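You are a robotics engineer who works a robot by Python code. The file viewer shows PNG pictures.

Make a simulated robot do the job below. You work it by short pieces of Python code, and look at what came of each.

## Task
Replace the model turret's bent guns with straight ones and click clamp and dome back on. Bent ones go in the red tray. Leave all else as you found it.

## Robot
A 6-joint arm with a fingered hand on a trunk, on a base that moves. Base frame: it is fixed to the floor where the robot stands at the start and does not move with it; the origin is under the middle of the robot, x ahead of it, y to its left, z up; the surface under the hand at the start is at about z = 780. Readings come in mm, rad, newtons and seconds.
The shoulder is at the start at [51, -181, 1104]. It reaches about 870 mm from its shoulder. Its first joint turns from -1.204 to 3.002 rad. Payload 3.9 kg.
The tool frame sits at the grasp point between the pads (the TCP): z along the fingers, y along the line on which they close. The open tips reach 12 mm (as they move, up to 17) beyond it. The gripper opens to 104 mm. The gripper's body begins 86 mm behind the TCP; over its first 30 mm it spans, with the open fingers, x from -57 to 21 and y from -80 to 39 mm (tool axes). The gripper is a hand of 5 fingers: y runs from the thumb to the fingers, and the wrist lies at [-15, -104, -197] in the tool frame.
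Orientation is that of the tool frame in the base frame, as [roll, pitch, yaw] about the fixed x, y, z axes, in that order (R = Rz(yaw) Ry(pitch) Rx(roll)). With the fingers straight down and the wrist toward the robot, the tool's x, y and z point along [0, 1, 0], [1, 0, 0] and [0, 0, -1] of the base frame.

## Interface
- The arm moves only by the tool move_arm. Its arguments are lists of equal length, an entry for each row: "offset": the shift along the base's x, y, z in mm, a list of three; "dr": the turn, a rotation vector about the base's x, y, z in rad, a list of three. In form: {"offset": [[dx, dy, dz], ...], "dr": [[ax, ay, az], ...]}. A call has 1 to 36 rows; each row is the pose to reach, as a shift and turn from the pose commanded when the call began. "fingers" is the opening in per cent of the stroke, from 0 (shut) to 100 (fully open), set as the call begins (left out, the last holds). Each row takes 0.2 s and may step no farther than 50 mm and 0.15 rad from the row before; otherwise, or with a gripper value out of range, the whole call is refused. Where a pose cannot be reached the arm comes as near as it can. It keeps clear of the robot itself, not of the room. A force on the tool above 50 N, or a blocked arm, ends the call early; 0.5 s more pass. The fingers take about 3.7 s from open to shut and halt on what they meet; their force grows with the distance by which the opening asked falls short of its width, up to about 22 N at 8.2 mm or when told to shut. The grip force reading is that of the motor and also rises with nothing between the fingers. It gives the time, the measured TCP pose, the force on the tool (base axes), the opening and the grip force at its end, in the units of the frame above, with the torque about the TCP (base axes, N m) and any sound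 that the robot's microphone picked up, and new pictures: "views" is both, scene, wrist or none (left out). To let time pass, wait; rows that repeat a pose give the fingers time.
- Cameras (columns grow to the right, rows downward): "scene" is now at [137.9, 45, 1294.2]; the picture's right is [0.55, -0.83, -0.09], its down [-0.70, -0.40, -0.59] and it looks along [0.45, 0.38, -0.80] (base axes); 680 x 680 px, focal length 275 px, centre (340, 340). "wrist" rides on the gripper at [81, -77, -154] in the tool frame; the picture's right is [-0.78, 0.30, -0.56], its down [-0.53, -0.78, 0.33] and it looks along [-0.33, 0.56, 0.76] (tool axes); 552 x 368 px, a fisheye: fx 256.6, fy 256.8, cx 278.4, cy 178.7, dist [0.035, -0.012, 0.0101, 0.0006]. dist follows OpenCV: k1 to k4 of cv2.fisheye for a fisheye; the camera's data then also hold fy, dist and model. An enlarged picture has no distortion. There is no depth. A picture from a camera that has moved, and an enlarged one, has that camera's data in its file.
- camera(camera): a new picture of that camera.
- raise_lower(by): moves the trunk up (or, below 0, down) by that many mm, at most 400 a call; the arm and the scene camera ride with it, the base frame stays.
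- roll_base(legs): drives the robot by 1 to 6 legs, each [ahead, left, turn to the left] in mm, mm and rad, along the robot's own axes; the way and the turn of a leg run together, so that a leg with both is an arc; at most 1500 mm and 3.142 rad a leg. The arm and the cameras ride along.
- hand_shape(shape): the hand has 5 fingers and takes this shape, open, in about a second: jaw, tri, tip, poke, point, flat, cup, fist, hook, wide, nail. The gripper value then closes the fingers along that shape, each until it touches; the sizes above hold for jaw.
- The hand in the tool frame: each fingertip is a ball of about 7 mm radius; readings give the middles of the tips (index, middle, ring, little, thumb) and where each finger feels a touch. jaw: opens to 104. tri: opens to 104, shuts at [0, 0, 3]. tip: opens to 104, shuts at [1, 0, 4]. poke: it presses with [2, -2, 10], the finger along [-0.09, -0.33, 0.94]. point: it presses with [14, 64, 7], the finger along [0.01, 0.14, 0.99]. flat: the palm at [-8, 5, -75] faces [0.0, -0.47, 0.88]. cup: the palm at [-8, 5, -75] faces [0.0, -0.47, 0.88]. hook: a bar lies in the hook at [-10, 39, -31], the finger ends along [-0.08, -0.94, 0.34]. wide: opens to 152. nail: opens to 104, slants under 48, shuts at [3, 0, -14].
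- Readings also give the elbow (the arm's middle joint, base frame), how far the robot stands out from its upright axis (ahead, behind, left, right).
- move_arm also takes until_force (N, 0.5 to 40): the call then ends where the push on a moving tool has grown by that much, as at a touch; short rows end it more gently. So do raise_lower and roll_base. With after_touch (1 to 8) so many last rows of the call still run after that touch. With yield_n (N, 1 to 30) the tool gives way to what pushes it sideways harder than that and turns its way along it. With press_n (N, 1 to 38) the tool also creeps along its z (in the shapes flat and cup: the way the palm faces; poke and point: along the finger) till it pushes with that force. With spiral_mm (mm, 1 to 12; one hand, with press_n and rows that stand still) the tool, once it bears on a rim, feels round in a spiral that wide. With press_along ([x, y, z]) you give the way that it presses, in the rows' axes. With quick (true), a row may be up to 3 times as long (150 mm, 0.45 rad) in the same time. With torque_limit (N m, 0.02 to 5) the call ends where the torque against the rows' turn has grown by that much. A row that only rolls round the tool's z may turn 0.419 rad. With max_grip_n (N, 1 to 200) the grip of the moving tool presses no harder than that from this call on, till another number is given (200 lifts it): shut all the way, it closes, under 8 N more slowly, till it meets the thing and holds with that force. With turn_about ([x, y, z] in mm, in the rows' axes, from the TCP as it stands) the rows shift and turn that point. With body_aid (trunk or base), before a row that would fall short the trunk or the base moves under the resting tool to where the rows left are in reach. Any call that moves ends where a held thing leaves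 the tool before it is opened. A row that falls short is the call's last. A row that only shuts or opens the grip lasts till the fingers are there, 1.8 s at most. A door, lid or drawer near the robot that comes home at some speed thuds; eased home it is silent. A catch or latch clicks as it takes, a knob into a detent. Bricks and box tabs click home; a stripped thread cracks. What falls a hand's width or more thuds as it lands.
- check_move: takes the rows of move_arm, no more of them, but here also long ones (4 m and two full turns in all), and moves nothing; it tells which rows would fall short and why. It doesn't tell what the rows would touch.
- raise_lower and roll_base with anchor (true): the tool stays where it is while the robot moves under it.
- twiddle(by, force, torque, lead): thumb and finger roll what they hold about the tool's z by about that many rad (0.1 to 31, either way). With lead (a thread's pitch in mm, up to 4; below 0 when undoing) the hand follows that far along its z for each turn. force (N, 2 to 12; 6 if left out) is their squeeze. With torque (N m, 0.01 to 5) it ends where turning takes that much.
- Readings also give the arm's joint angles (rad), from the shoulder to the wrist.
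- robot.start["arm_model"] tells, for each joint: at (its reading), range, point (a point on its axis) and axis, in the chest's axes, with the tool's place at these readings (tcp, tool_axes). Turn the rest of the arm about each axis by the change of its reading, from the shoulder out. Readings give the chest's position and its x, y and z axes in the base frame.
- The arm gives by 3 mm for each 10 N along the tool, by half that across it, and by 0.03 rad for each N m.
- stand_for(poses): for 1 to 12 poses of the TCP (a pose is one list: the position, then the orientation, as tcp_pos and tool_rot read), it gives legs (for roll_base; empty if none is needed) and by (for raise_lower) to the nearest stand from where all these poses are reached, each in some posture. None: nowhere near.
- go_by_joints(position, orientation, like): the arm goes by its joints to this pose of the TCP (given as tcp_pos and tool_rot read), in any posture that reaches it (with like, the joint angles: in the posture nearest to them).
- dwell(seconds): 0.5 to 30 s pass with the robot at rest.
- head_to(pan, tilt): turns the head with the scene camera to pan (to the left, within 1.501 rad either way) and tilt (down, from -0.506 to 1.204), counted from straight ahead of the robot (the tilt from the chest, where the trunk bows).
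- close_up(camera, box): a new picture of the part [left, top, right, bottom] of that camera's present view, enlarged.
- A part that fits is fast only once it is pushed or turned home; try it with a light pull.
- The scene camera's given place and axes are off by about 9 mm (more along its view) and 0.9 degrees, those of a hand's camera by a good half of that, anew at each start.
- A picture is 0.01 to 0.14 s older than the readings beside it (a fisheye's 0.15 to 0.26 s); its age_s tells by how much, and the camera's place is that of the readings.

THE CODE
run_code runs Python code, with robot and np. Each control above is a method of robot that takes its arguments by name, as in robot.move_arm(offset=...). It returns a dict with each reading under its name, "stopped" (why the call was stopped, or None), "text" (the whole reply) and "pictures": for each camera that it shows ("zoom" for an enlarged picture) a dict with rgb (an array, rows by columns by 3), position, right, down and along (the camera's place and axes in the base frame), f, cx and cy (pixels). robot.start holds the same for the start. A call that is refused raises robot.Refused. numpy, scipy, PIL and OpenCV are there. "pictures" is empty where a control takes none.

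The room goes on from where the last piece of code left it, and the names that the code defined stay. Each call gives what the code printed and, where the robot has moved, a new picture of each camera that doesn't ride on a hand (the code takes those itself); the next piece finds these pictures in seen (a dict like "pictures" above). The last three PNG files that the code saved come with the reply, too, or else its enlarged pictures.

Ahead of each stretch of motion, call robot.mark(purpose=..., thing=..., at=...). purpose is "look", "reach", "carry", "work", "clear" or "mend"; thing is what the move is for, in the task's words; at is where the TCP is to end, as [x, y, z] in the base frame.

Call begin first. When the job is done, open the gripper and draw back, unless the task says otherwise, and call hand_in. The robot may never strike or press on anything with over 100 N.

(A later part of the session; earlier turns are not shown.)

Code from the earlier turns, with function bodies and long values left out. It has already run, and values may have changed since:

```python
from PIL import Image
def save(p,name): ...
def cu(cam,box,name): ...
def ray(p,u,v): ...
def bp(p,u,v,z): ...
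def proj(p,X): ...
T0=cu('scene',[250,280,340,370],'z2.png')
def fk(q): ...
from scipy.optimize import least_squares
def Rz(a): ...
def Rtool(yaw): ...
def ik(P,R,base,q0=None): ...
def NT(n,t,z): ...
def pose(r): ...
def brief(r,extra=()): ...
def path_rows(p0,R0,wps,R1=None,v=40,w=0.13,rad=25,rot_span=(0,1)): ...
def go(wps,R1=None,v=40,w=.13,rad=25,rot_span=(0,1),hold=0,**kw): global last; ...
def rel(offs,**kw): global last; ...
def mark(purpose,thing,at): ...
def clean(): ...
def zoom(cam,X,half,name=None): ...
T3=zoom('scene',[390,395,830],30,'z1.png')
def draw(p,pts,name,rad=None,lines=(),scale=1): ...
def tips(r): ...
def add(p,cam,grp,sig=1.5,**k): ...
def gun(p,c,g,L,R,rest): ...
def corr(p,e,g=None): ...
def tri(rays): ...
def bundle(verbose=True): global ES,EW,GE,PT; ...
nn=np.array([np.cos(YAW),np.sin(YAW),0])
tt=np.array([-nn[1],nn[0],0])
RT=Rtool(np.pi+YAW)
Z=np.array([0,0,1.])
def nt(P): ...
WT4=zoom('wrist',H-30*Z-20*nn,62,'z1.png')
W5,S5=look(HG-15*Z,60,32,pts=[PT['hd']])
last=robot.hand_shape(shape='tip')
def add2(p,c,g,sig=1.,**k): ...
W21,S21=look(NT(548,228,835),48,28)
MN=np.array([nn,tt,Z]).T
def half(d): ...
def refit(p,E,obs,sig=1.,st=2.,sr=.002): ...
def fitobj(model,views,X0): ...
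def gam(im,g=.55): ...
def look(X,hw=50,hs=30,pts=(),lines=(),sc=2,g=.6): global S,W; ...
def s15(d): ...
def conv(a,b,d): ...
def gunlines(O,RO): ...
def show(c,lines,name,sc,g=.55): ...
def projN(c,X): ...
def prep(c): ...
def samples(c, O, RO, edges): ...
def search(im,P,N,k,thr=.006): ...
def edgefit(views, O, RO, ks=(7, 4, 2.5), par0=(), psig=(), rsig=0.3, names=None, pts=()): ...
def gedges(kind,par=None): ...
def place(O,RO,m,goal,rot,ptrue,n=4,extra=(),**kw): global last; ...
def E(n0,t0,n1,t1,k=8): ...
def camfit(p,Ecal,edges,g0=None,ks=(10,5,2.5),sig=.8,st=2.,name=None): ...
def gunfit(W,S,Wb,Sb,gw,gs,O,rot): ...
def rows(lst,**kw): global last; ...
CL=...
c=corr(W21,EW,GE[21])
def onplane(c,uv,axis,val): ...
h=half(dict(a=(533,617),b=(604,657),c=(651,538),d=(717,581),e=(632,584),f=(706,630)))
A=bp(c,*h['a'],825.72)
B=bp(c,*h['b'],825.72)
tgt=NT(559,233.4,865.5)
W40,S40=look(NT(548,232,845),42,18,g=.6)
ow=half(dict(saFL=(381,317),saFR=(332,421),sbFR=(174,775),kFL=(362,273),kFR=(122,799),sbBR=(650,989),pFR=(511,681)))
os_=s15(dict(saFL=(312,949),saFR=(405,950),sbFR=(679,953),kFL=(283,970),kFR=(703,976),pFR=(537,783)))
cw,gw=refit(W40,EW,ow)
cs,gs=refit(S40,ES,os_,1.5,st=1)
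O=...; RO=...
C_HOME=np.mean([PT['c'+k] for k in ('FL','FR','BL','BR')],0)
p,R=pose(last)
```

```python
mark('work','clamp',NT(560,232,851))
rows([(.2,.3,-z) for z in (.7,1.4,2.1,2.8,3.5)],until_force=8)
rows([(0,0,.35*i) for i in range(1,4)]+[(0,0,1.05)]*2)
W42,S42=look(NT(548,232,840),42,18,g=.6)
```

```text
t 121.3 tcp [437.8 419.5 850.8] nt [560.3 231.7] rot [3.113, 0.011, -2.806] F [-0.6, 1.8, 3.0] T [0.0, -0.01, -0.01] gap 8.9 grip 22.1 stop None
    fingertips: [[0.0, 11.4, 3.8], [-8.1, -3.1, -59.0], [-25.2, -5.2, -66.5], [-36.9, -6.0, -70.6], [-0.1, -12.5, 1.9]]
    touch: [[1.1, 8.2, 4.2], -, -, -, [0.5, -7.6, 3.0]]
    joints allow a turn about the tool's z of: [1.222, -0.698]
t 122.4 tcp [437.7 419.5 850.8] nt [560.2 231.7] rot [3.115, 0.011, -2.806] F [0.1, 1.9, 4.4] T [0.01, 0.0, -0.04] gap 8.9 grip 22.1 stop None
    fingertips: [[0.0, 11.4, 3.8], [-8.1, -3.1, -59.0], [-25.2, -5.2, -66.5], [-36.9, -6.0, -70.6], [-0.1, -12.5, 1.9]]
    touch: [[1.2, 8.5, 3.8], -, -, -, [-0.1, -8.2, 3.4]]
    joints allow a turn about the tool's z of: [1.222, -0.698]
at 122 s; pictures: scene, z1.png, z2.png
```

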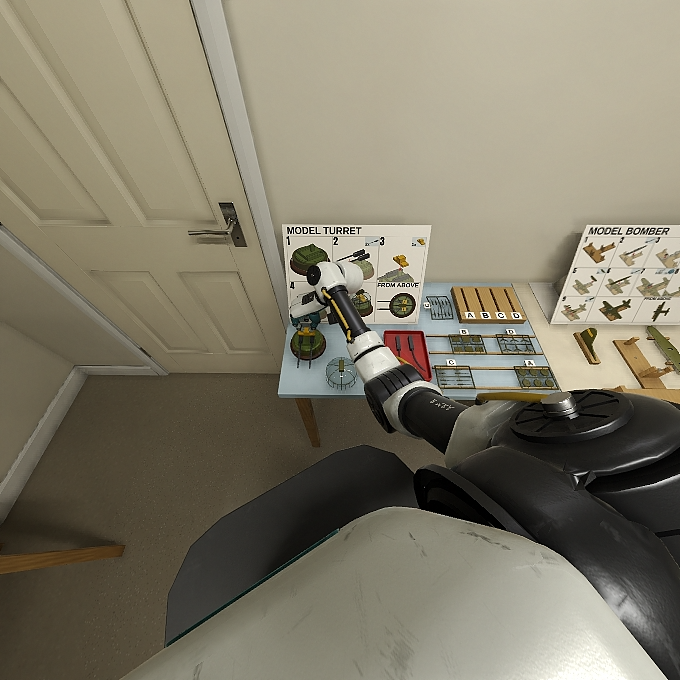

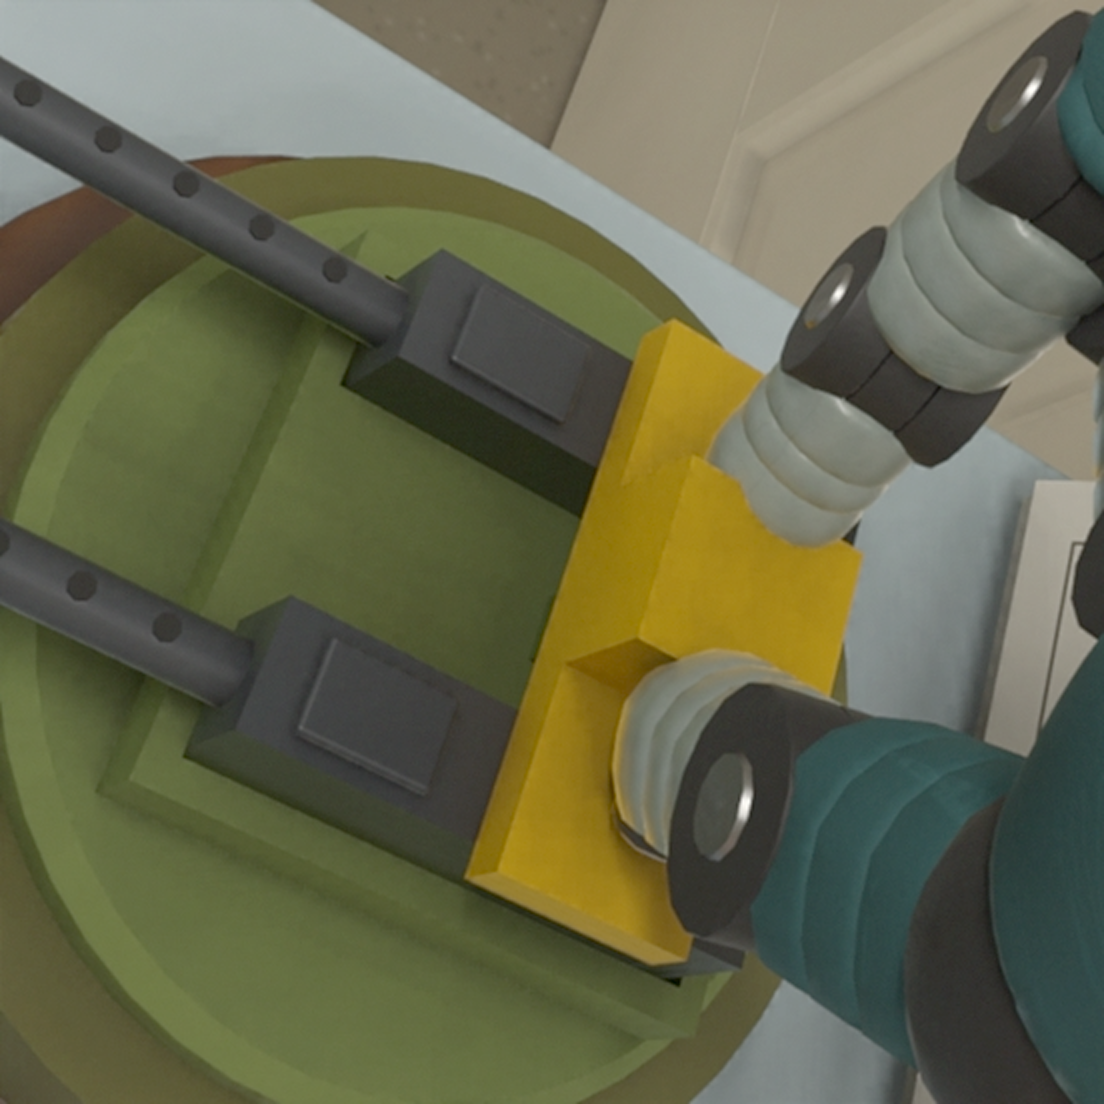

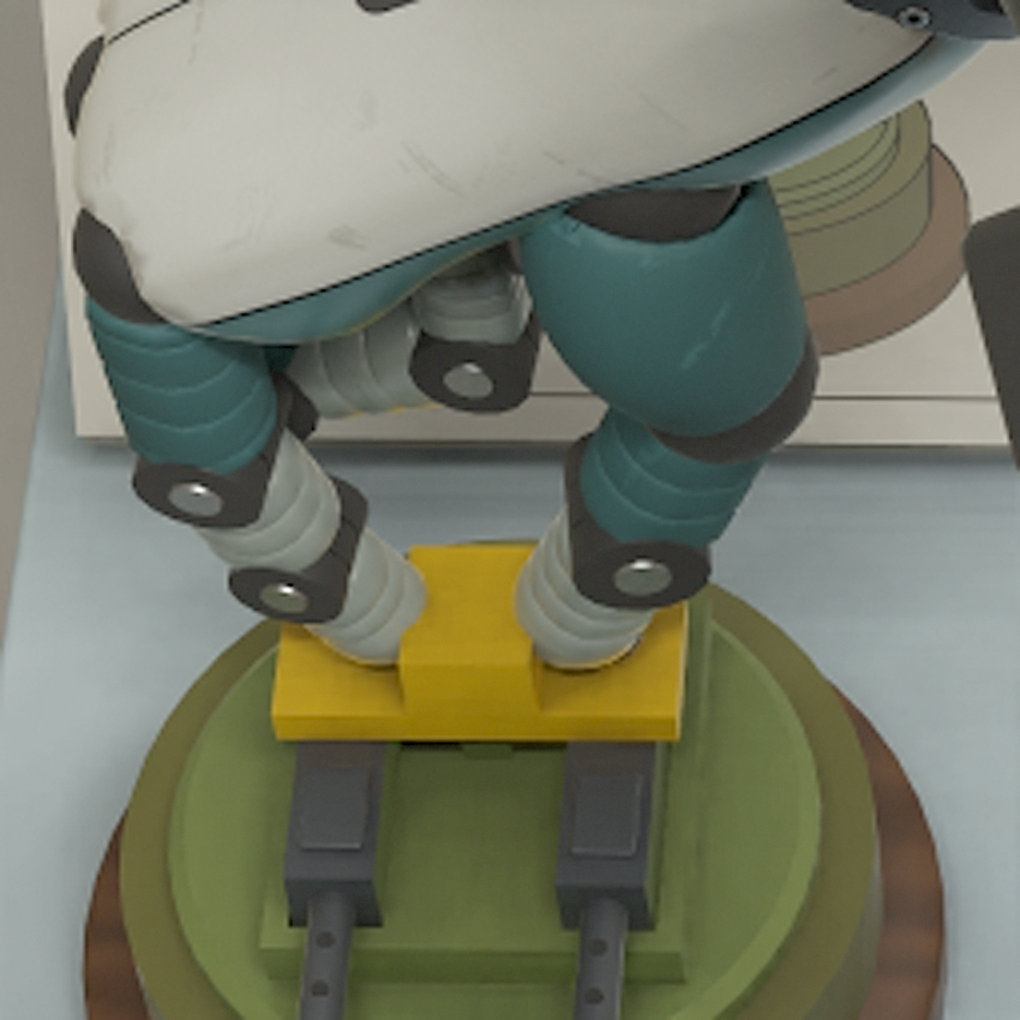

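```python
rows([(0,0,z) for z in (.8,1.6,2.3,2.9,3.4,3.8,3.8,3.8,3.8)],until_force=6.5)
W43,S43=look(NT(548,232,840),42,18,g=.6)
```

```text
t 124.4 tcp [437.7 419.6 851.5] nt [560.3 231.8] rot [3.115, 0.009, -2.806] F [1.5, 2.4, -4.4] T [0.0, 0.01, -0.04] gap 8.6 grip 22.3 stop None
    mean force: [1.57, 2.2, -5.16]
    fingertips: [[0.0, 11.4, 3.8], [-8.0, -1.9, -59.4], [-26.0, -3.7, -66.1], [-36.9, -6.0, -70.6], [-0.1, -12.5, 1.9]]
    touch: [[0.5, 8.4, 4.5], -, -, -, [-0.1, -7.8, 2.2]]
    joints allow a turn about the tool's z of: [1.222, -0.873]
at 124 s; pictures: scene, z1.png, z2.png
```

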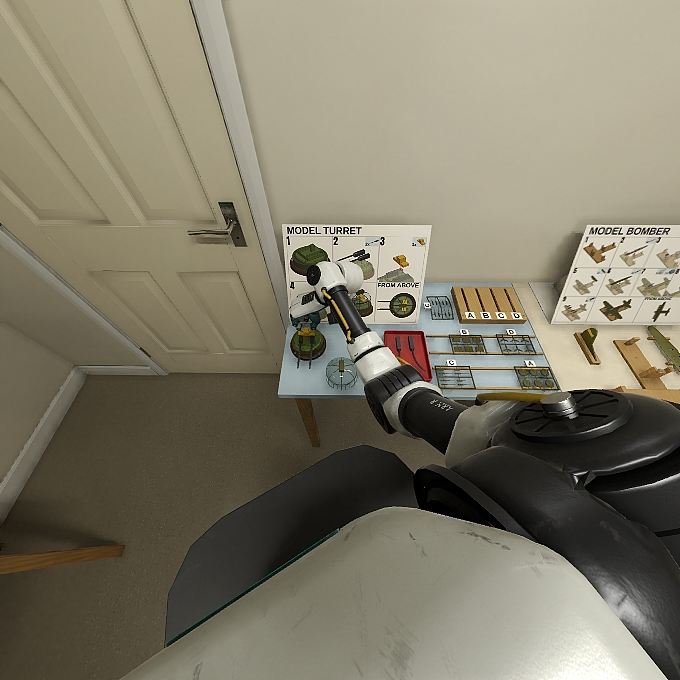

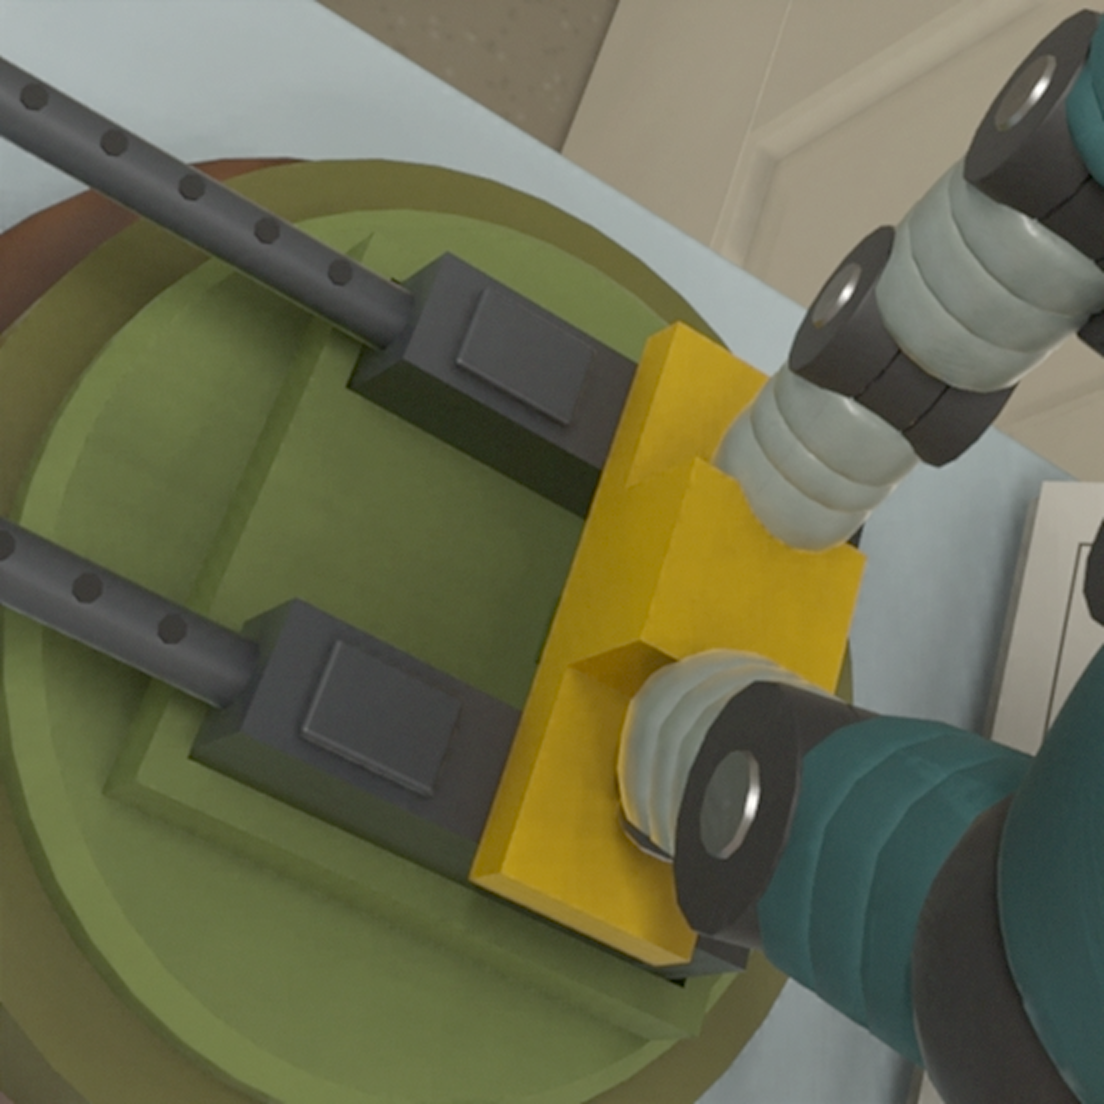

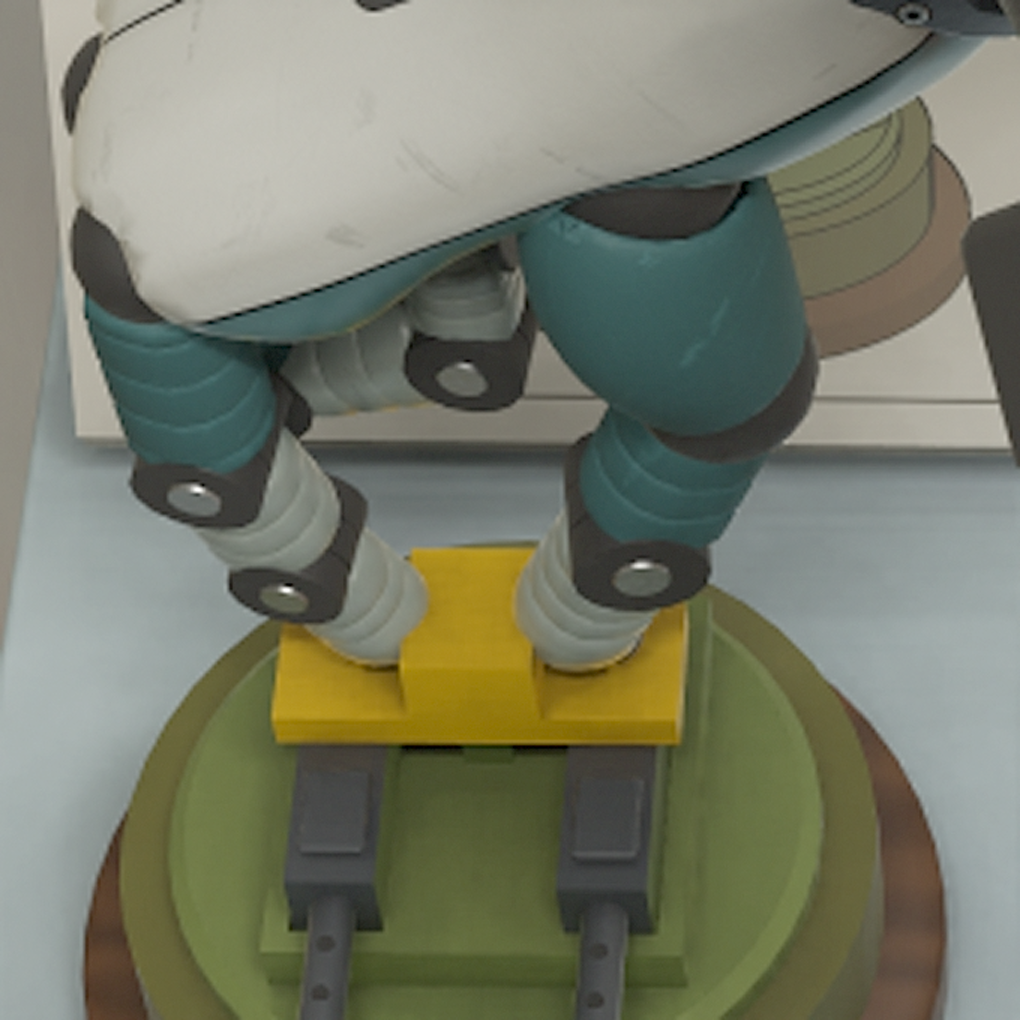

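```python
p,_=pose(last)
mark('clear','clamp',p+35*Z)
rows([(.3,.3,-1.2)]*5,fingers=25)
p,_=pose(last)
DG=NT(444.5,130.6,848)
mark('reach','dome',DG)
go([p+45*Z,DG+45*Z],RT,v=32,rad=28,rot_span=(.2,.9),fingers=45)
last=robot.hand_shape(shape='tri'); brief(last)
W44,S44=look(NT(438,130,815),52,26)
ST44=zoom('scene',NT(525,232,825),28); Image.fromarray(gam(ST44['rgb'],.6)).save('z3.png')
```

```text
t 125.9 tcp [437.9 419.9 851.5] nt [560.6 232. ] rot [3.115, 0.01, -2.805] F [-0.3, 0.1, -0.1] T [-0.01, 0.0, 0.01] gap 27.9 grip 0.1 stop None
    mean force: [0.17, 0.4, -0.16]
    fingertips: [[0.6, 20.3, 4.1], [-9.2, -4.2, -47.3], [-25.0, -6.8, -56.7], [-36.4, -8.8, -62.1], [0.1, -21.0, 3.7]]
    joints allow a turn about the tool's z of: [1.222, -0.698]
t 128.5 tcp [368.1 283.7 892.9] nt [446.  130.5] rot [3.139, 0.001, -2.769] F [0.5, -0.2, 0.4] T [0.03, 0.01, -0.01] gap 46.4 grip 0.0 stop None
    fingertips: [[-0.3, 29.9, 3.9], [-7.3, -3.9, -47.0], [-25.5, -7.1, -56.4], [-37.2, -8.6, -61.8], [-0.4, -31.1, 3.0]]
    joints allow a turn about the tool's z of: [0.873, -0.698]
t 129.4 tcp [368.1 283.9 893.1] nt [446.1 130.7] rot [3.139, 0.001, -2.769] F [-0.8, 0.3, -0.7] T [0.0, 0.0, 0.01] gap 94.5 grip 0.1 stop None
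    fingertips: [[8.0, 56.8, 3.3], [-9.6, 52.6, 5.5], [-25.5, -7.1, -56.4], [-37.2, -8.6, -61.8], [-0.1, -58.6, 2.1]]
at 130 s; pictures: scene, z1.png, z2.png, z3.png
```

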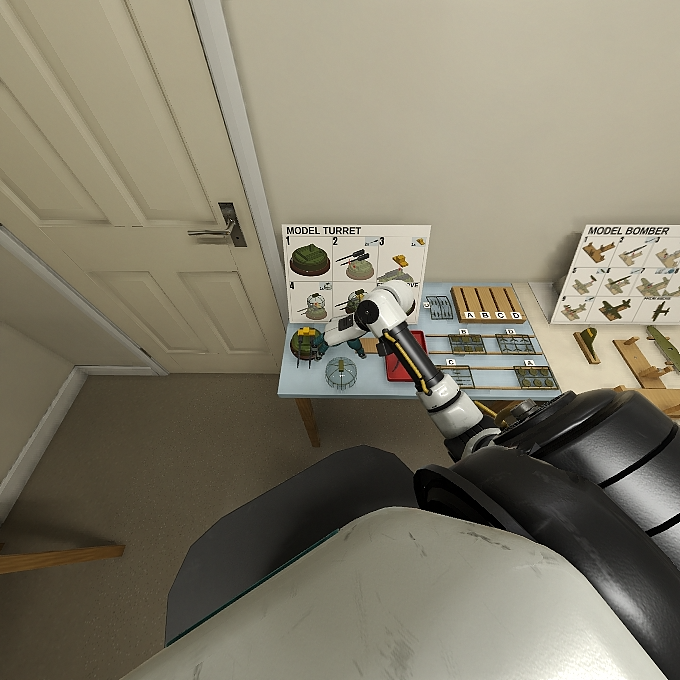

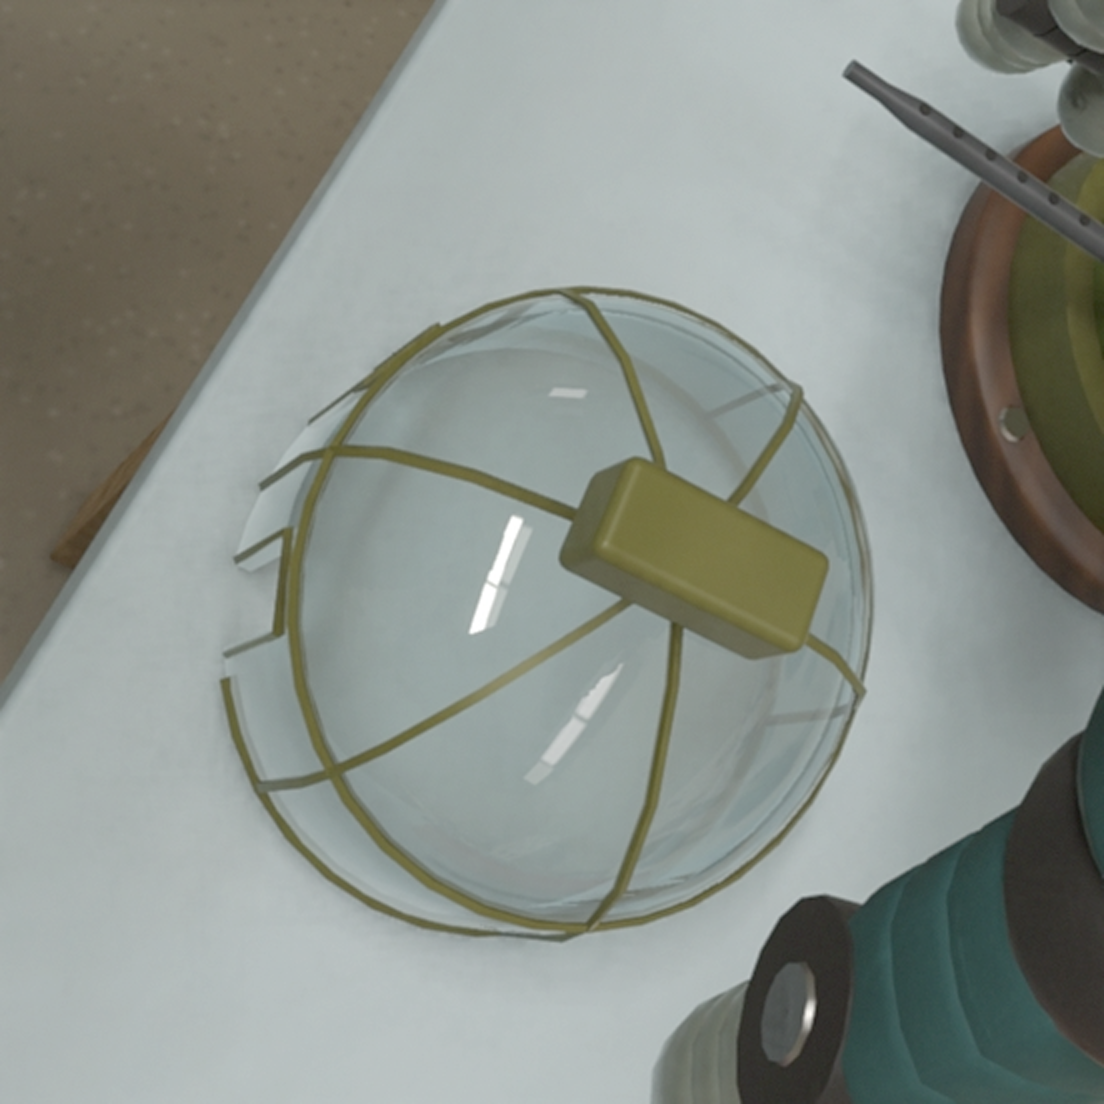

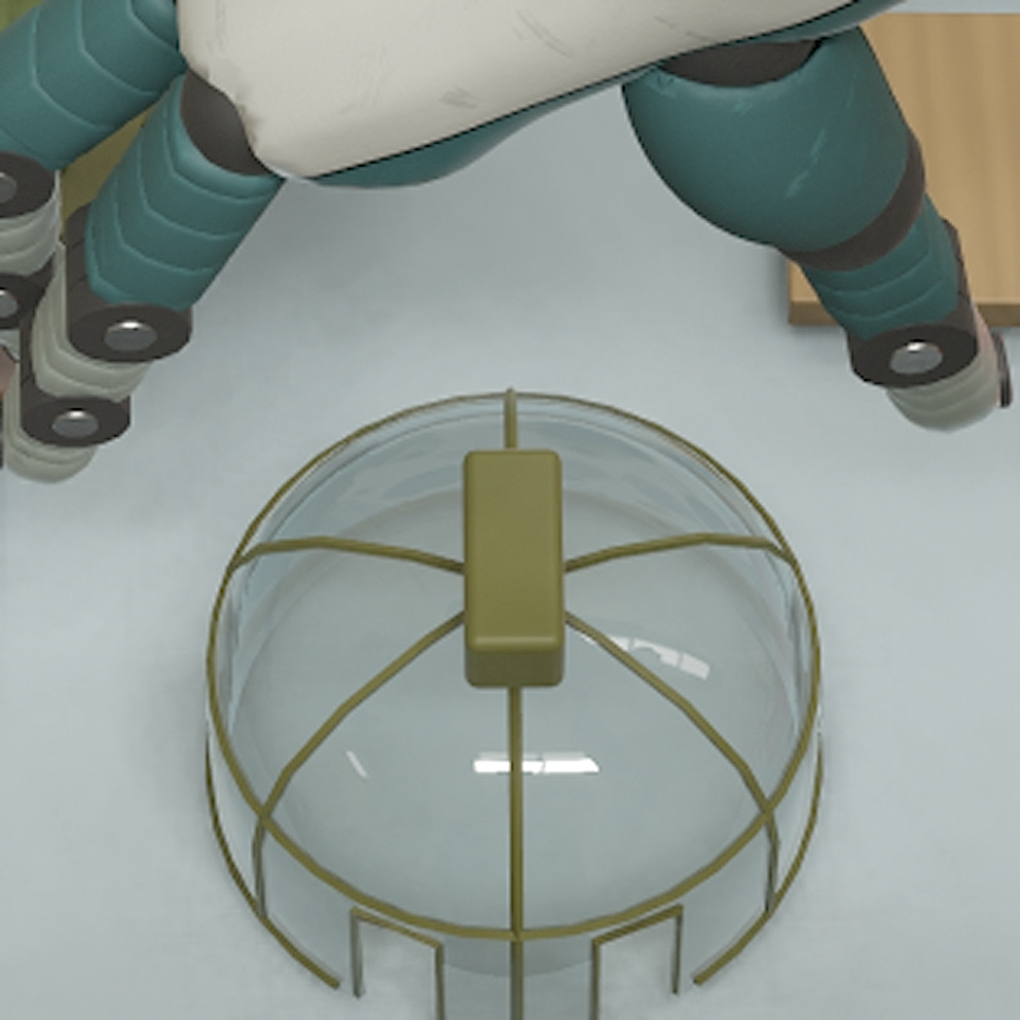

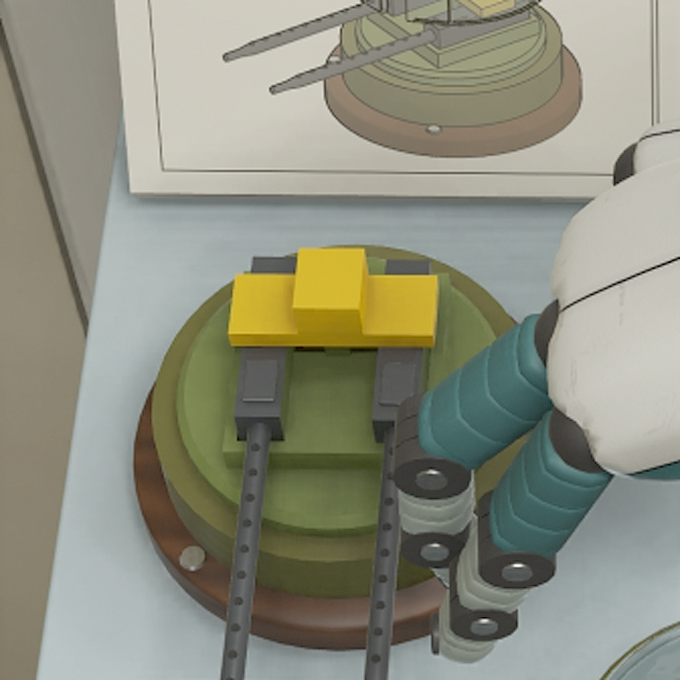

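```python
GS0=np.r_[MN@[-.12,-.16,.12],-.0005,-.0001,.0003]
def dmodel(q):
    R,h,a1,a2,hs,ht,hb=q
    def P(a,z): return (-R*np.cos(a),R*np.sin(a),z)
    d=np.pi/3
    return dict(x0=P(0,h),xL=P(d,h),xR=P(-d,h),xLL=P(2*d,h),xRR=P(-2*d,h),xB=P(3*d,h),b0=P(0,hb),bR=P(-d,hb+.5),bL=P(d,hb+.5),
      Ri=P(-a1,hs),Ro=P(-a2,hs),Li=P(a1,hs),Lo=P(a2,hs),Rib=P(-a1,hb),Rob=P(-a2,hb),Lib=P(a1,hb),Lob=P(a2,hb),hd=(0,0,ht))
v1=(corr(W44,EW),half(dict(x0=(331,452),xR=(333,771),xRR=(590,927),xL=(572,292),b0=(260,487),Ri=(288,530),Ro=(279,633),Rib=(236,560),Rob=(226,654),bR=(261,789),hd=(720,551))))
v2=(corr(S44,ES,GS0),s15(dict(x0=(517,936),xR=(769,814),xL=(265,817),xRR=(790,561),xLL=(238,563),Ri=(596,943),Ro=(680,908),Rob=(677,993),Li=(440,945),Lo=(356,911),Lob=(360,996),hd=(513,546))))
def f(x):
    m=dmodel(np.r_[x[4:10],0]); R_=MN@Rz(x[3]); r=[]
    for k,(c,o) in enumerate((v1,v2)):
        for n,uv in o.items(): r+=list(proj(c,x[:3]+R_@m[n]-(x[10:13] if k==0 else 0))-uv)
    return np.r_[r,x[10:13]/1.]
s=least_squares(f,np.r_[NT(444,130,781),0,42,22,.28,.55,18,66,0,0,0]); print(nt(s.x[:3]),s.x[3:],np.abs(s.fun).max(),np.std(s.fun))
DOME=dmodel(np.r_[s.x[4:10],0]); DO=s.x[:3].copy(); dyaw=s.x[3]; g44=s.x[10:13]
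# original seat
O5,R5=fitobj(DOME,[(corr(W5,EW,GE[6]),half(dict(x0=(236,431),xR=(238,768),Ri=(187,514),Ro=(178,622),bR=(144,786),hd=(652,540))),1),
 (corr(WT4,EW,GE[5]),half(dict(x0=(491,481),xR=(484,711),xRR=(671,833),hd=(764,558))),1),
 (corr(T3,ES,GE[3]),dict(x0=(294,411),xL=(162,345),xR=(442,349),Ri=(341,416),Ro=(387,400),Li=(248,414),Lo=(207,397),hd=(296,195)),1),
 (corr(T0,ES,GE[0]),dict(x0=(259,348),xR=(393,315),Ri=(298,361),Ro=(341,353),hd=(281,160)),1)],NT(549.5,232.2,811))
clean()
```

```text
[442.089 127.033 780.308] [ 0.002 42.663 29.789  0.26   0.57  29.868 70.799  0.428  1.014  0.35 ] 19.319723441908366 5.085744054947556
obj [548.515 231.378 808.614] rot(n,t,z) [-0.007  0.011 -0.047] sd [0.256 0.215 0.329 0.005 0.006 0.004] 
 res [-4.722 -1.076 -4.004  7.947  3.623 -2.784  2.382 -2.369  3.252  3.729
  6.616 -0.355 -1.402 -0.718 -1.853  5.632  5.18  -4.084  2.56   1.086
 -1.979  8.845 -1.19  -0.506  2.97   7.749 -5.456  0.829 -2.069  1.467
  1.924 -0.931 -0.975 -3.351 -0.521 -6.136  0.012 10.438  9.206  5.178
 -2.324 -1.483 -0.327 -1.798 -3.451 -6.62 ]
at 130 s; pictures: none, as the robot has not moved
```

```python
def dmodel(q):
    R,h,a1,a2,hs,ht,d1,d2=q; hb=0
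    def P(a,z): return (-R*np.cos(a),R*np.sin(a),z)
    return dict(x0=P(0,h),xL=P(d1,h),xR=P(-d1,h),xLL=P(d2,h),xRR=P(-d2,h),xB=P(np.pi,h),b0=P(0,hb),bR=P(-d1,hb+.3),bL=P(d1,hb+.3),
      Ri=P(-a1,hs),Ro=P(-a2,hs),Li=P(a1,hs),Lo=P(a2,hs),Rib=P(-a1,hb),Rob=P(-a2,hb),Lib=P(a1,hb),Lob=P(a2,hb),hd=(0,0,ht))
def f(x):
    m=dmodel(x[4:12]); R_=MN@Rz(x[3]); r=[]
    for k,(c,o) in enumerate((v1,v2)):
        for n,uv in o.items(): r+=list(proj(c,x[:3]+R_@m[n]-(x[12:15] if k==0 else 0))-uv)
    return np.r_[r,x[12:15]/1.]
s=least_squares(f,np.r_[NT(444,130,781),0,42,22,.28,.55,18,66,1,2,0,0,0],loss='soft_l1'); print(nt(s.x[:3]),s.x[3:],np.abs(s.fun).max(),np.std(s.fun))
DOME=dmodel(s.x[4:12]); DO=s.x[:3].copy(); dyaw=s.x[3]; g44=s.x[12:15]
O5,R5=fitobj(DOME,[(corr(W5,EW,GE[6]),half(dict(x0=(236,431),xR=(238,768),Ri=(187,514),Ro=(178,622),bR=(144,786),hd=(652,540))),1),
 (corr(WT4,EW,GE[5]),half(dict(x0=(491,481),xR=(484,711),xRR=(671,833),hd=(764,558))),1),
 (corr(T3,ES,GE[3]),dict(x0=(294,411),xL=(162,345),xR=(442,349),Ri=(341,416),Ro=(387,400),Li=(248,414),Lo=(207,397),hd=(296,195)),1),
 (corr(T0,ES,GE[0]),dict(x0=(259,348),xR=(393,315),Ri=(298,361),Ro=(341,353),hd=(281,160)),1)],NT(549.5,232.2,811))
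print(nt(pose(last)[0]+g44))
```

```text
[442.402 127.303 782.127] [ 0.014 43.333 34.292  0.252  0.554 29.176 68.255  0.969  1.945 -0.083
  1.332  0.024] 5.648102759158178 1.4884583863268606
obj [549.886 231.562 809.336] rot(n,t,z) [-0.005 -0.01  -0.024] sd [0.288 0.24  0.339 0.005 0.006 0.004] 
 res [-0.098 -2.34  -1.242  0.135  2.204  0.616  1.723  0.461  1.662 -1.324
  1.967  0.417  0.621 -0.995 -1.204  0.407 -1.401 -0.421  0.243  1.423
 -0.666 -0.287  0.377  0.192 -2.35   2.968 -2.547  1.8    0.089  1.955
  5.89   1.69   2.443  0.545 -0.209 -1.59  -1.152  1.051  1.296 -1.512
  0.719 -0.043  2.121 -0.849 -2.35  -1.898]
[446.521 131.956 893.124]
at 130 s; pictures: none, as the robot has not moved
```

```python
hw=bp(v1[0],*v1[1]['hd'],847.3); hs=bp(v2[0],*v2[1]['hd'],847.3); print(nt(hw),nt(hs))
DG=NT(nt(hw)[0]+.2,(nt(hw)[1]*2+nt(hs)[1])/3+1,848)
mark('reach','dome',DG)
go([DG],RT,v=4.5,fingers=21)
W45,S45=look(DG-18*Z-8*nn,60,28)
```

```text
[443.339 126.948 847.3  ] [444.096 127.79  847.3  ]
t 132.9 tcp [365.5 280.4 848.6] nt [442.4 128.4] rot [-3.136, -0.002, -2.769] F [0.2, -0.3, 0.3] T [-0.02, 0.03, 0.01] gap 22.8 grip 0.2 stop None
    fingertips: [[7.8, 18.2, 3.7], [-9.4, 18.5, 4.1], [-25.5, -7.1, -56.4], [-36.5, -8.1, -62.2], [0.0, -18.9, 2.5]]
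    joints allow a turn about the tool's z of: [0.873, -0.873]
at 133 s; pictures: scene, z1.png, z2.png
```

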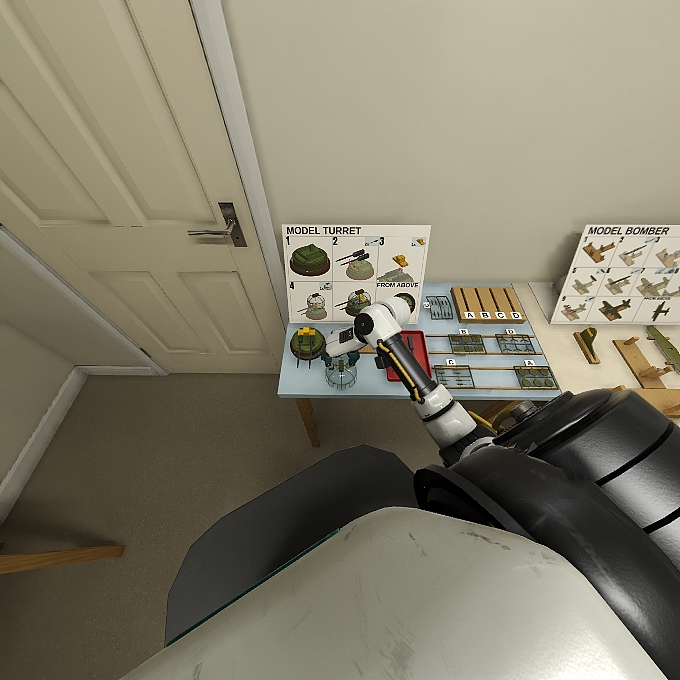

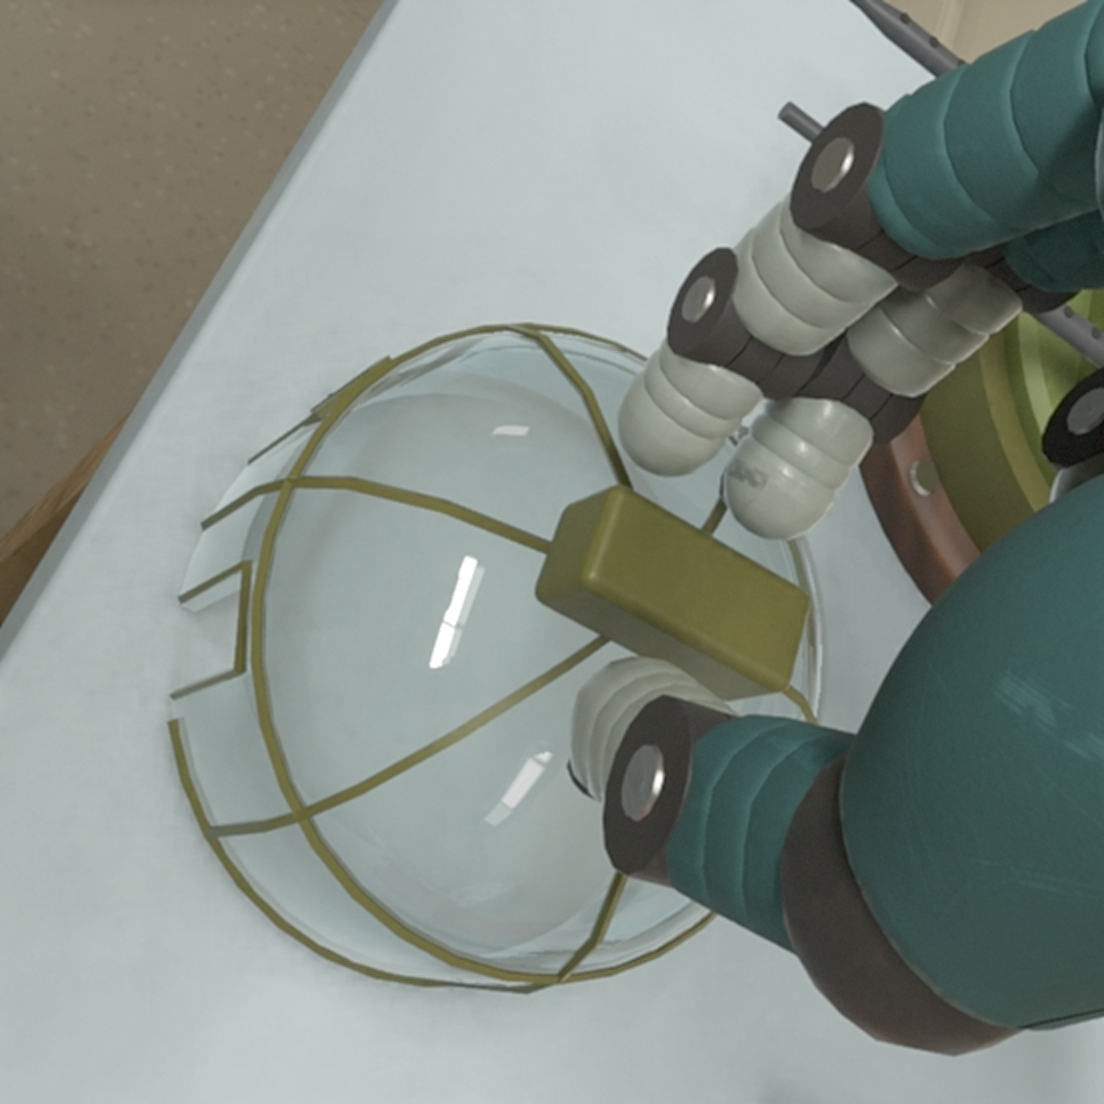

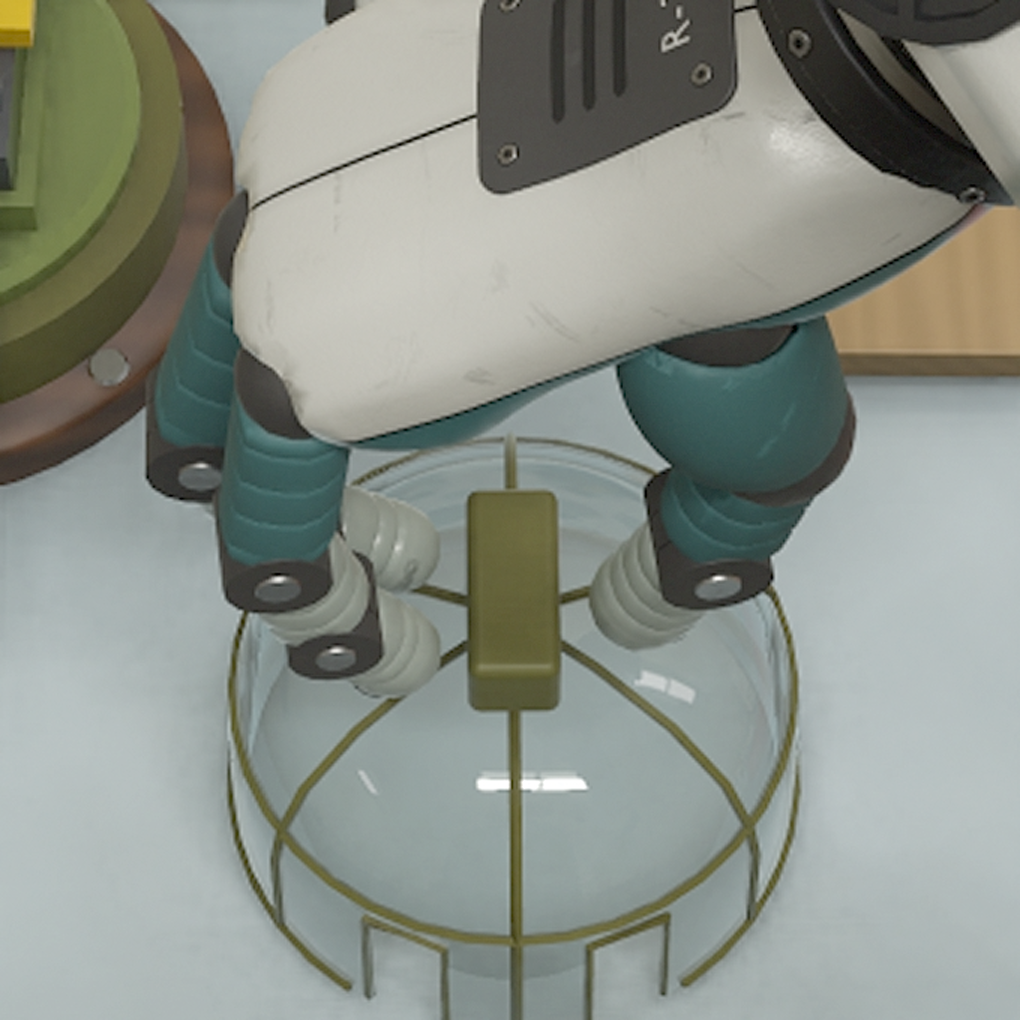

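```python
rel([0*Z],fingers=0)
print(last.get('touch'))
W46=zoom('wrist',DG-18*Z-8*nn,60); S46=zoom('scene',DG-18*Z-8*nn,28); Image.fromarray(gam(S46['rgb'],.6)).save('z3.png')
ft=np.array(last['fingertips'])
if abs(ft[0,1]-ft[1,1])<2.5 and last['finger_gap']>3:
    p,R=pose(last)
    tgt=NT(548.8,233.2,906)
    mark('carry','dome',NT(548.8,233.2,878))
    go([np.r_[p[:2],944],np.r_[tgt[:2],944],tgt],Rz(-.025)@RT,v=28,rad=20,rot_span=(.15,.8),hold=3)
    W47,S47=look(NT(535,230,850),62,28)
```

```text
t 134.5 tcp [365.5 280.4 848.6] nt [442.4 128.4] rot [-3.136, 0.0, -2.769] F [0.4, -1.1, -0.7] T [0.01, 0.01, -0.01] gap 6.9 grip 22.1 stop None
    mean force: [-0.05, -0.11, 0.19]
    fingertips: [[8.4, 9.7, 4.7], [-6.3, 9.9, 3.8], [-25.0, -7.1, -62.3], [-36.2, -7.5, -67.4], [1.3, -12.8, 3.7]]
    touch: [[9.5, 6.3, 3.9], [-6.2, 6.3, 3.9], -, -, [1.1, -7.9, 2.8]]
    joints allow a turn about the tool's z of: [0.873, -0.873]
[[9.5, 6.3, 3.9], [-6.2, 6.3, 3.9], None, None, [1.1, -7.9, 2.8]]
t 138.4 tcp [427.3 417.4 907.7] nt [549.8 233.5] rot [3.137, -0.005, -2.797] F [0.1, 0.3, -0.1] T [-0.01, -0.01, 0.01] gap 6.6 grip 21.6 stop None
    mean force: [0.08, -0.01, -0.4]
    fingertips: [[8.1, 10.5, 3.8], [-9.6, 9.6, 3.8], [-24.4, -2.8, -66.4], [-37.0, -6.7, -71.2], [1.3, -12.8, 3.7]]
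    touch: [[8.1, 6.6, 4.3], [-9.1, 5.8, 3.4], -, -, [0.1, -8.0, 2.3]]
    joints allow a turn about the tool's z of: [1.047, -1.222]
at 138 s; pictures: scene, z3.png, z1.png, z2.png
```

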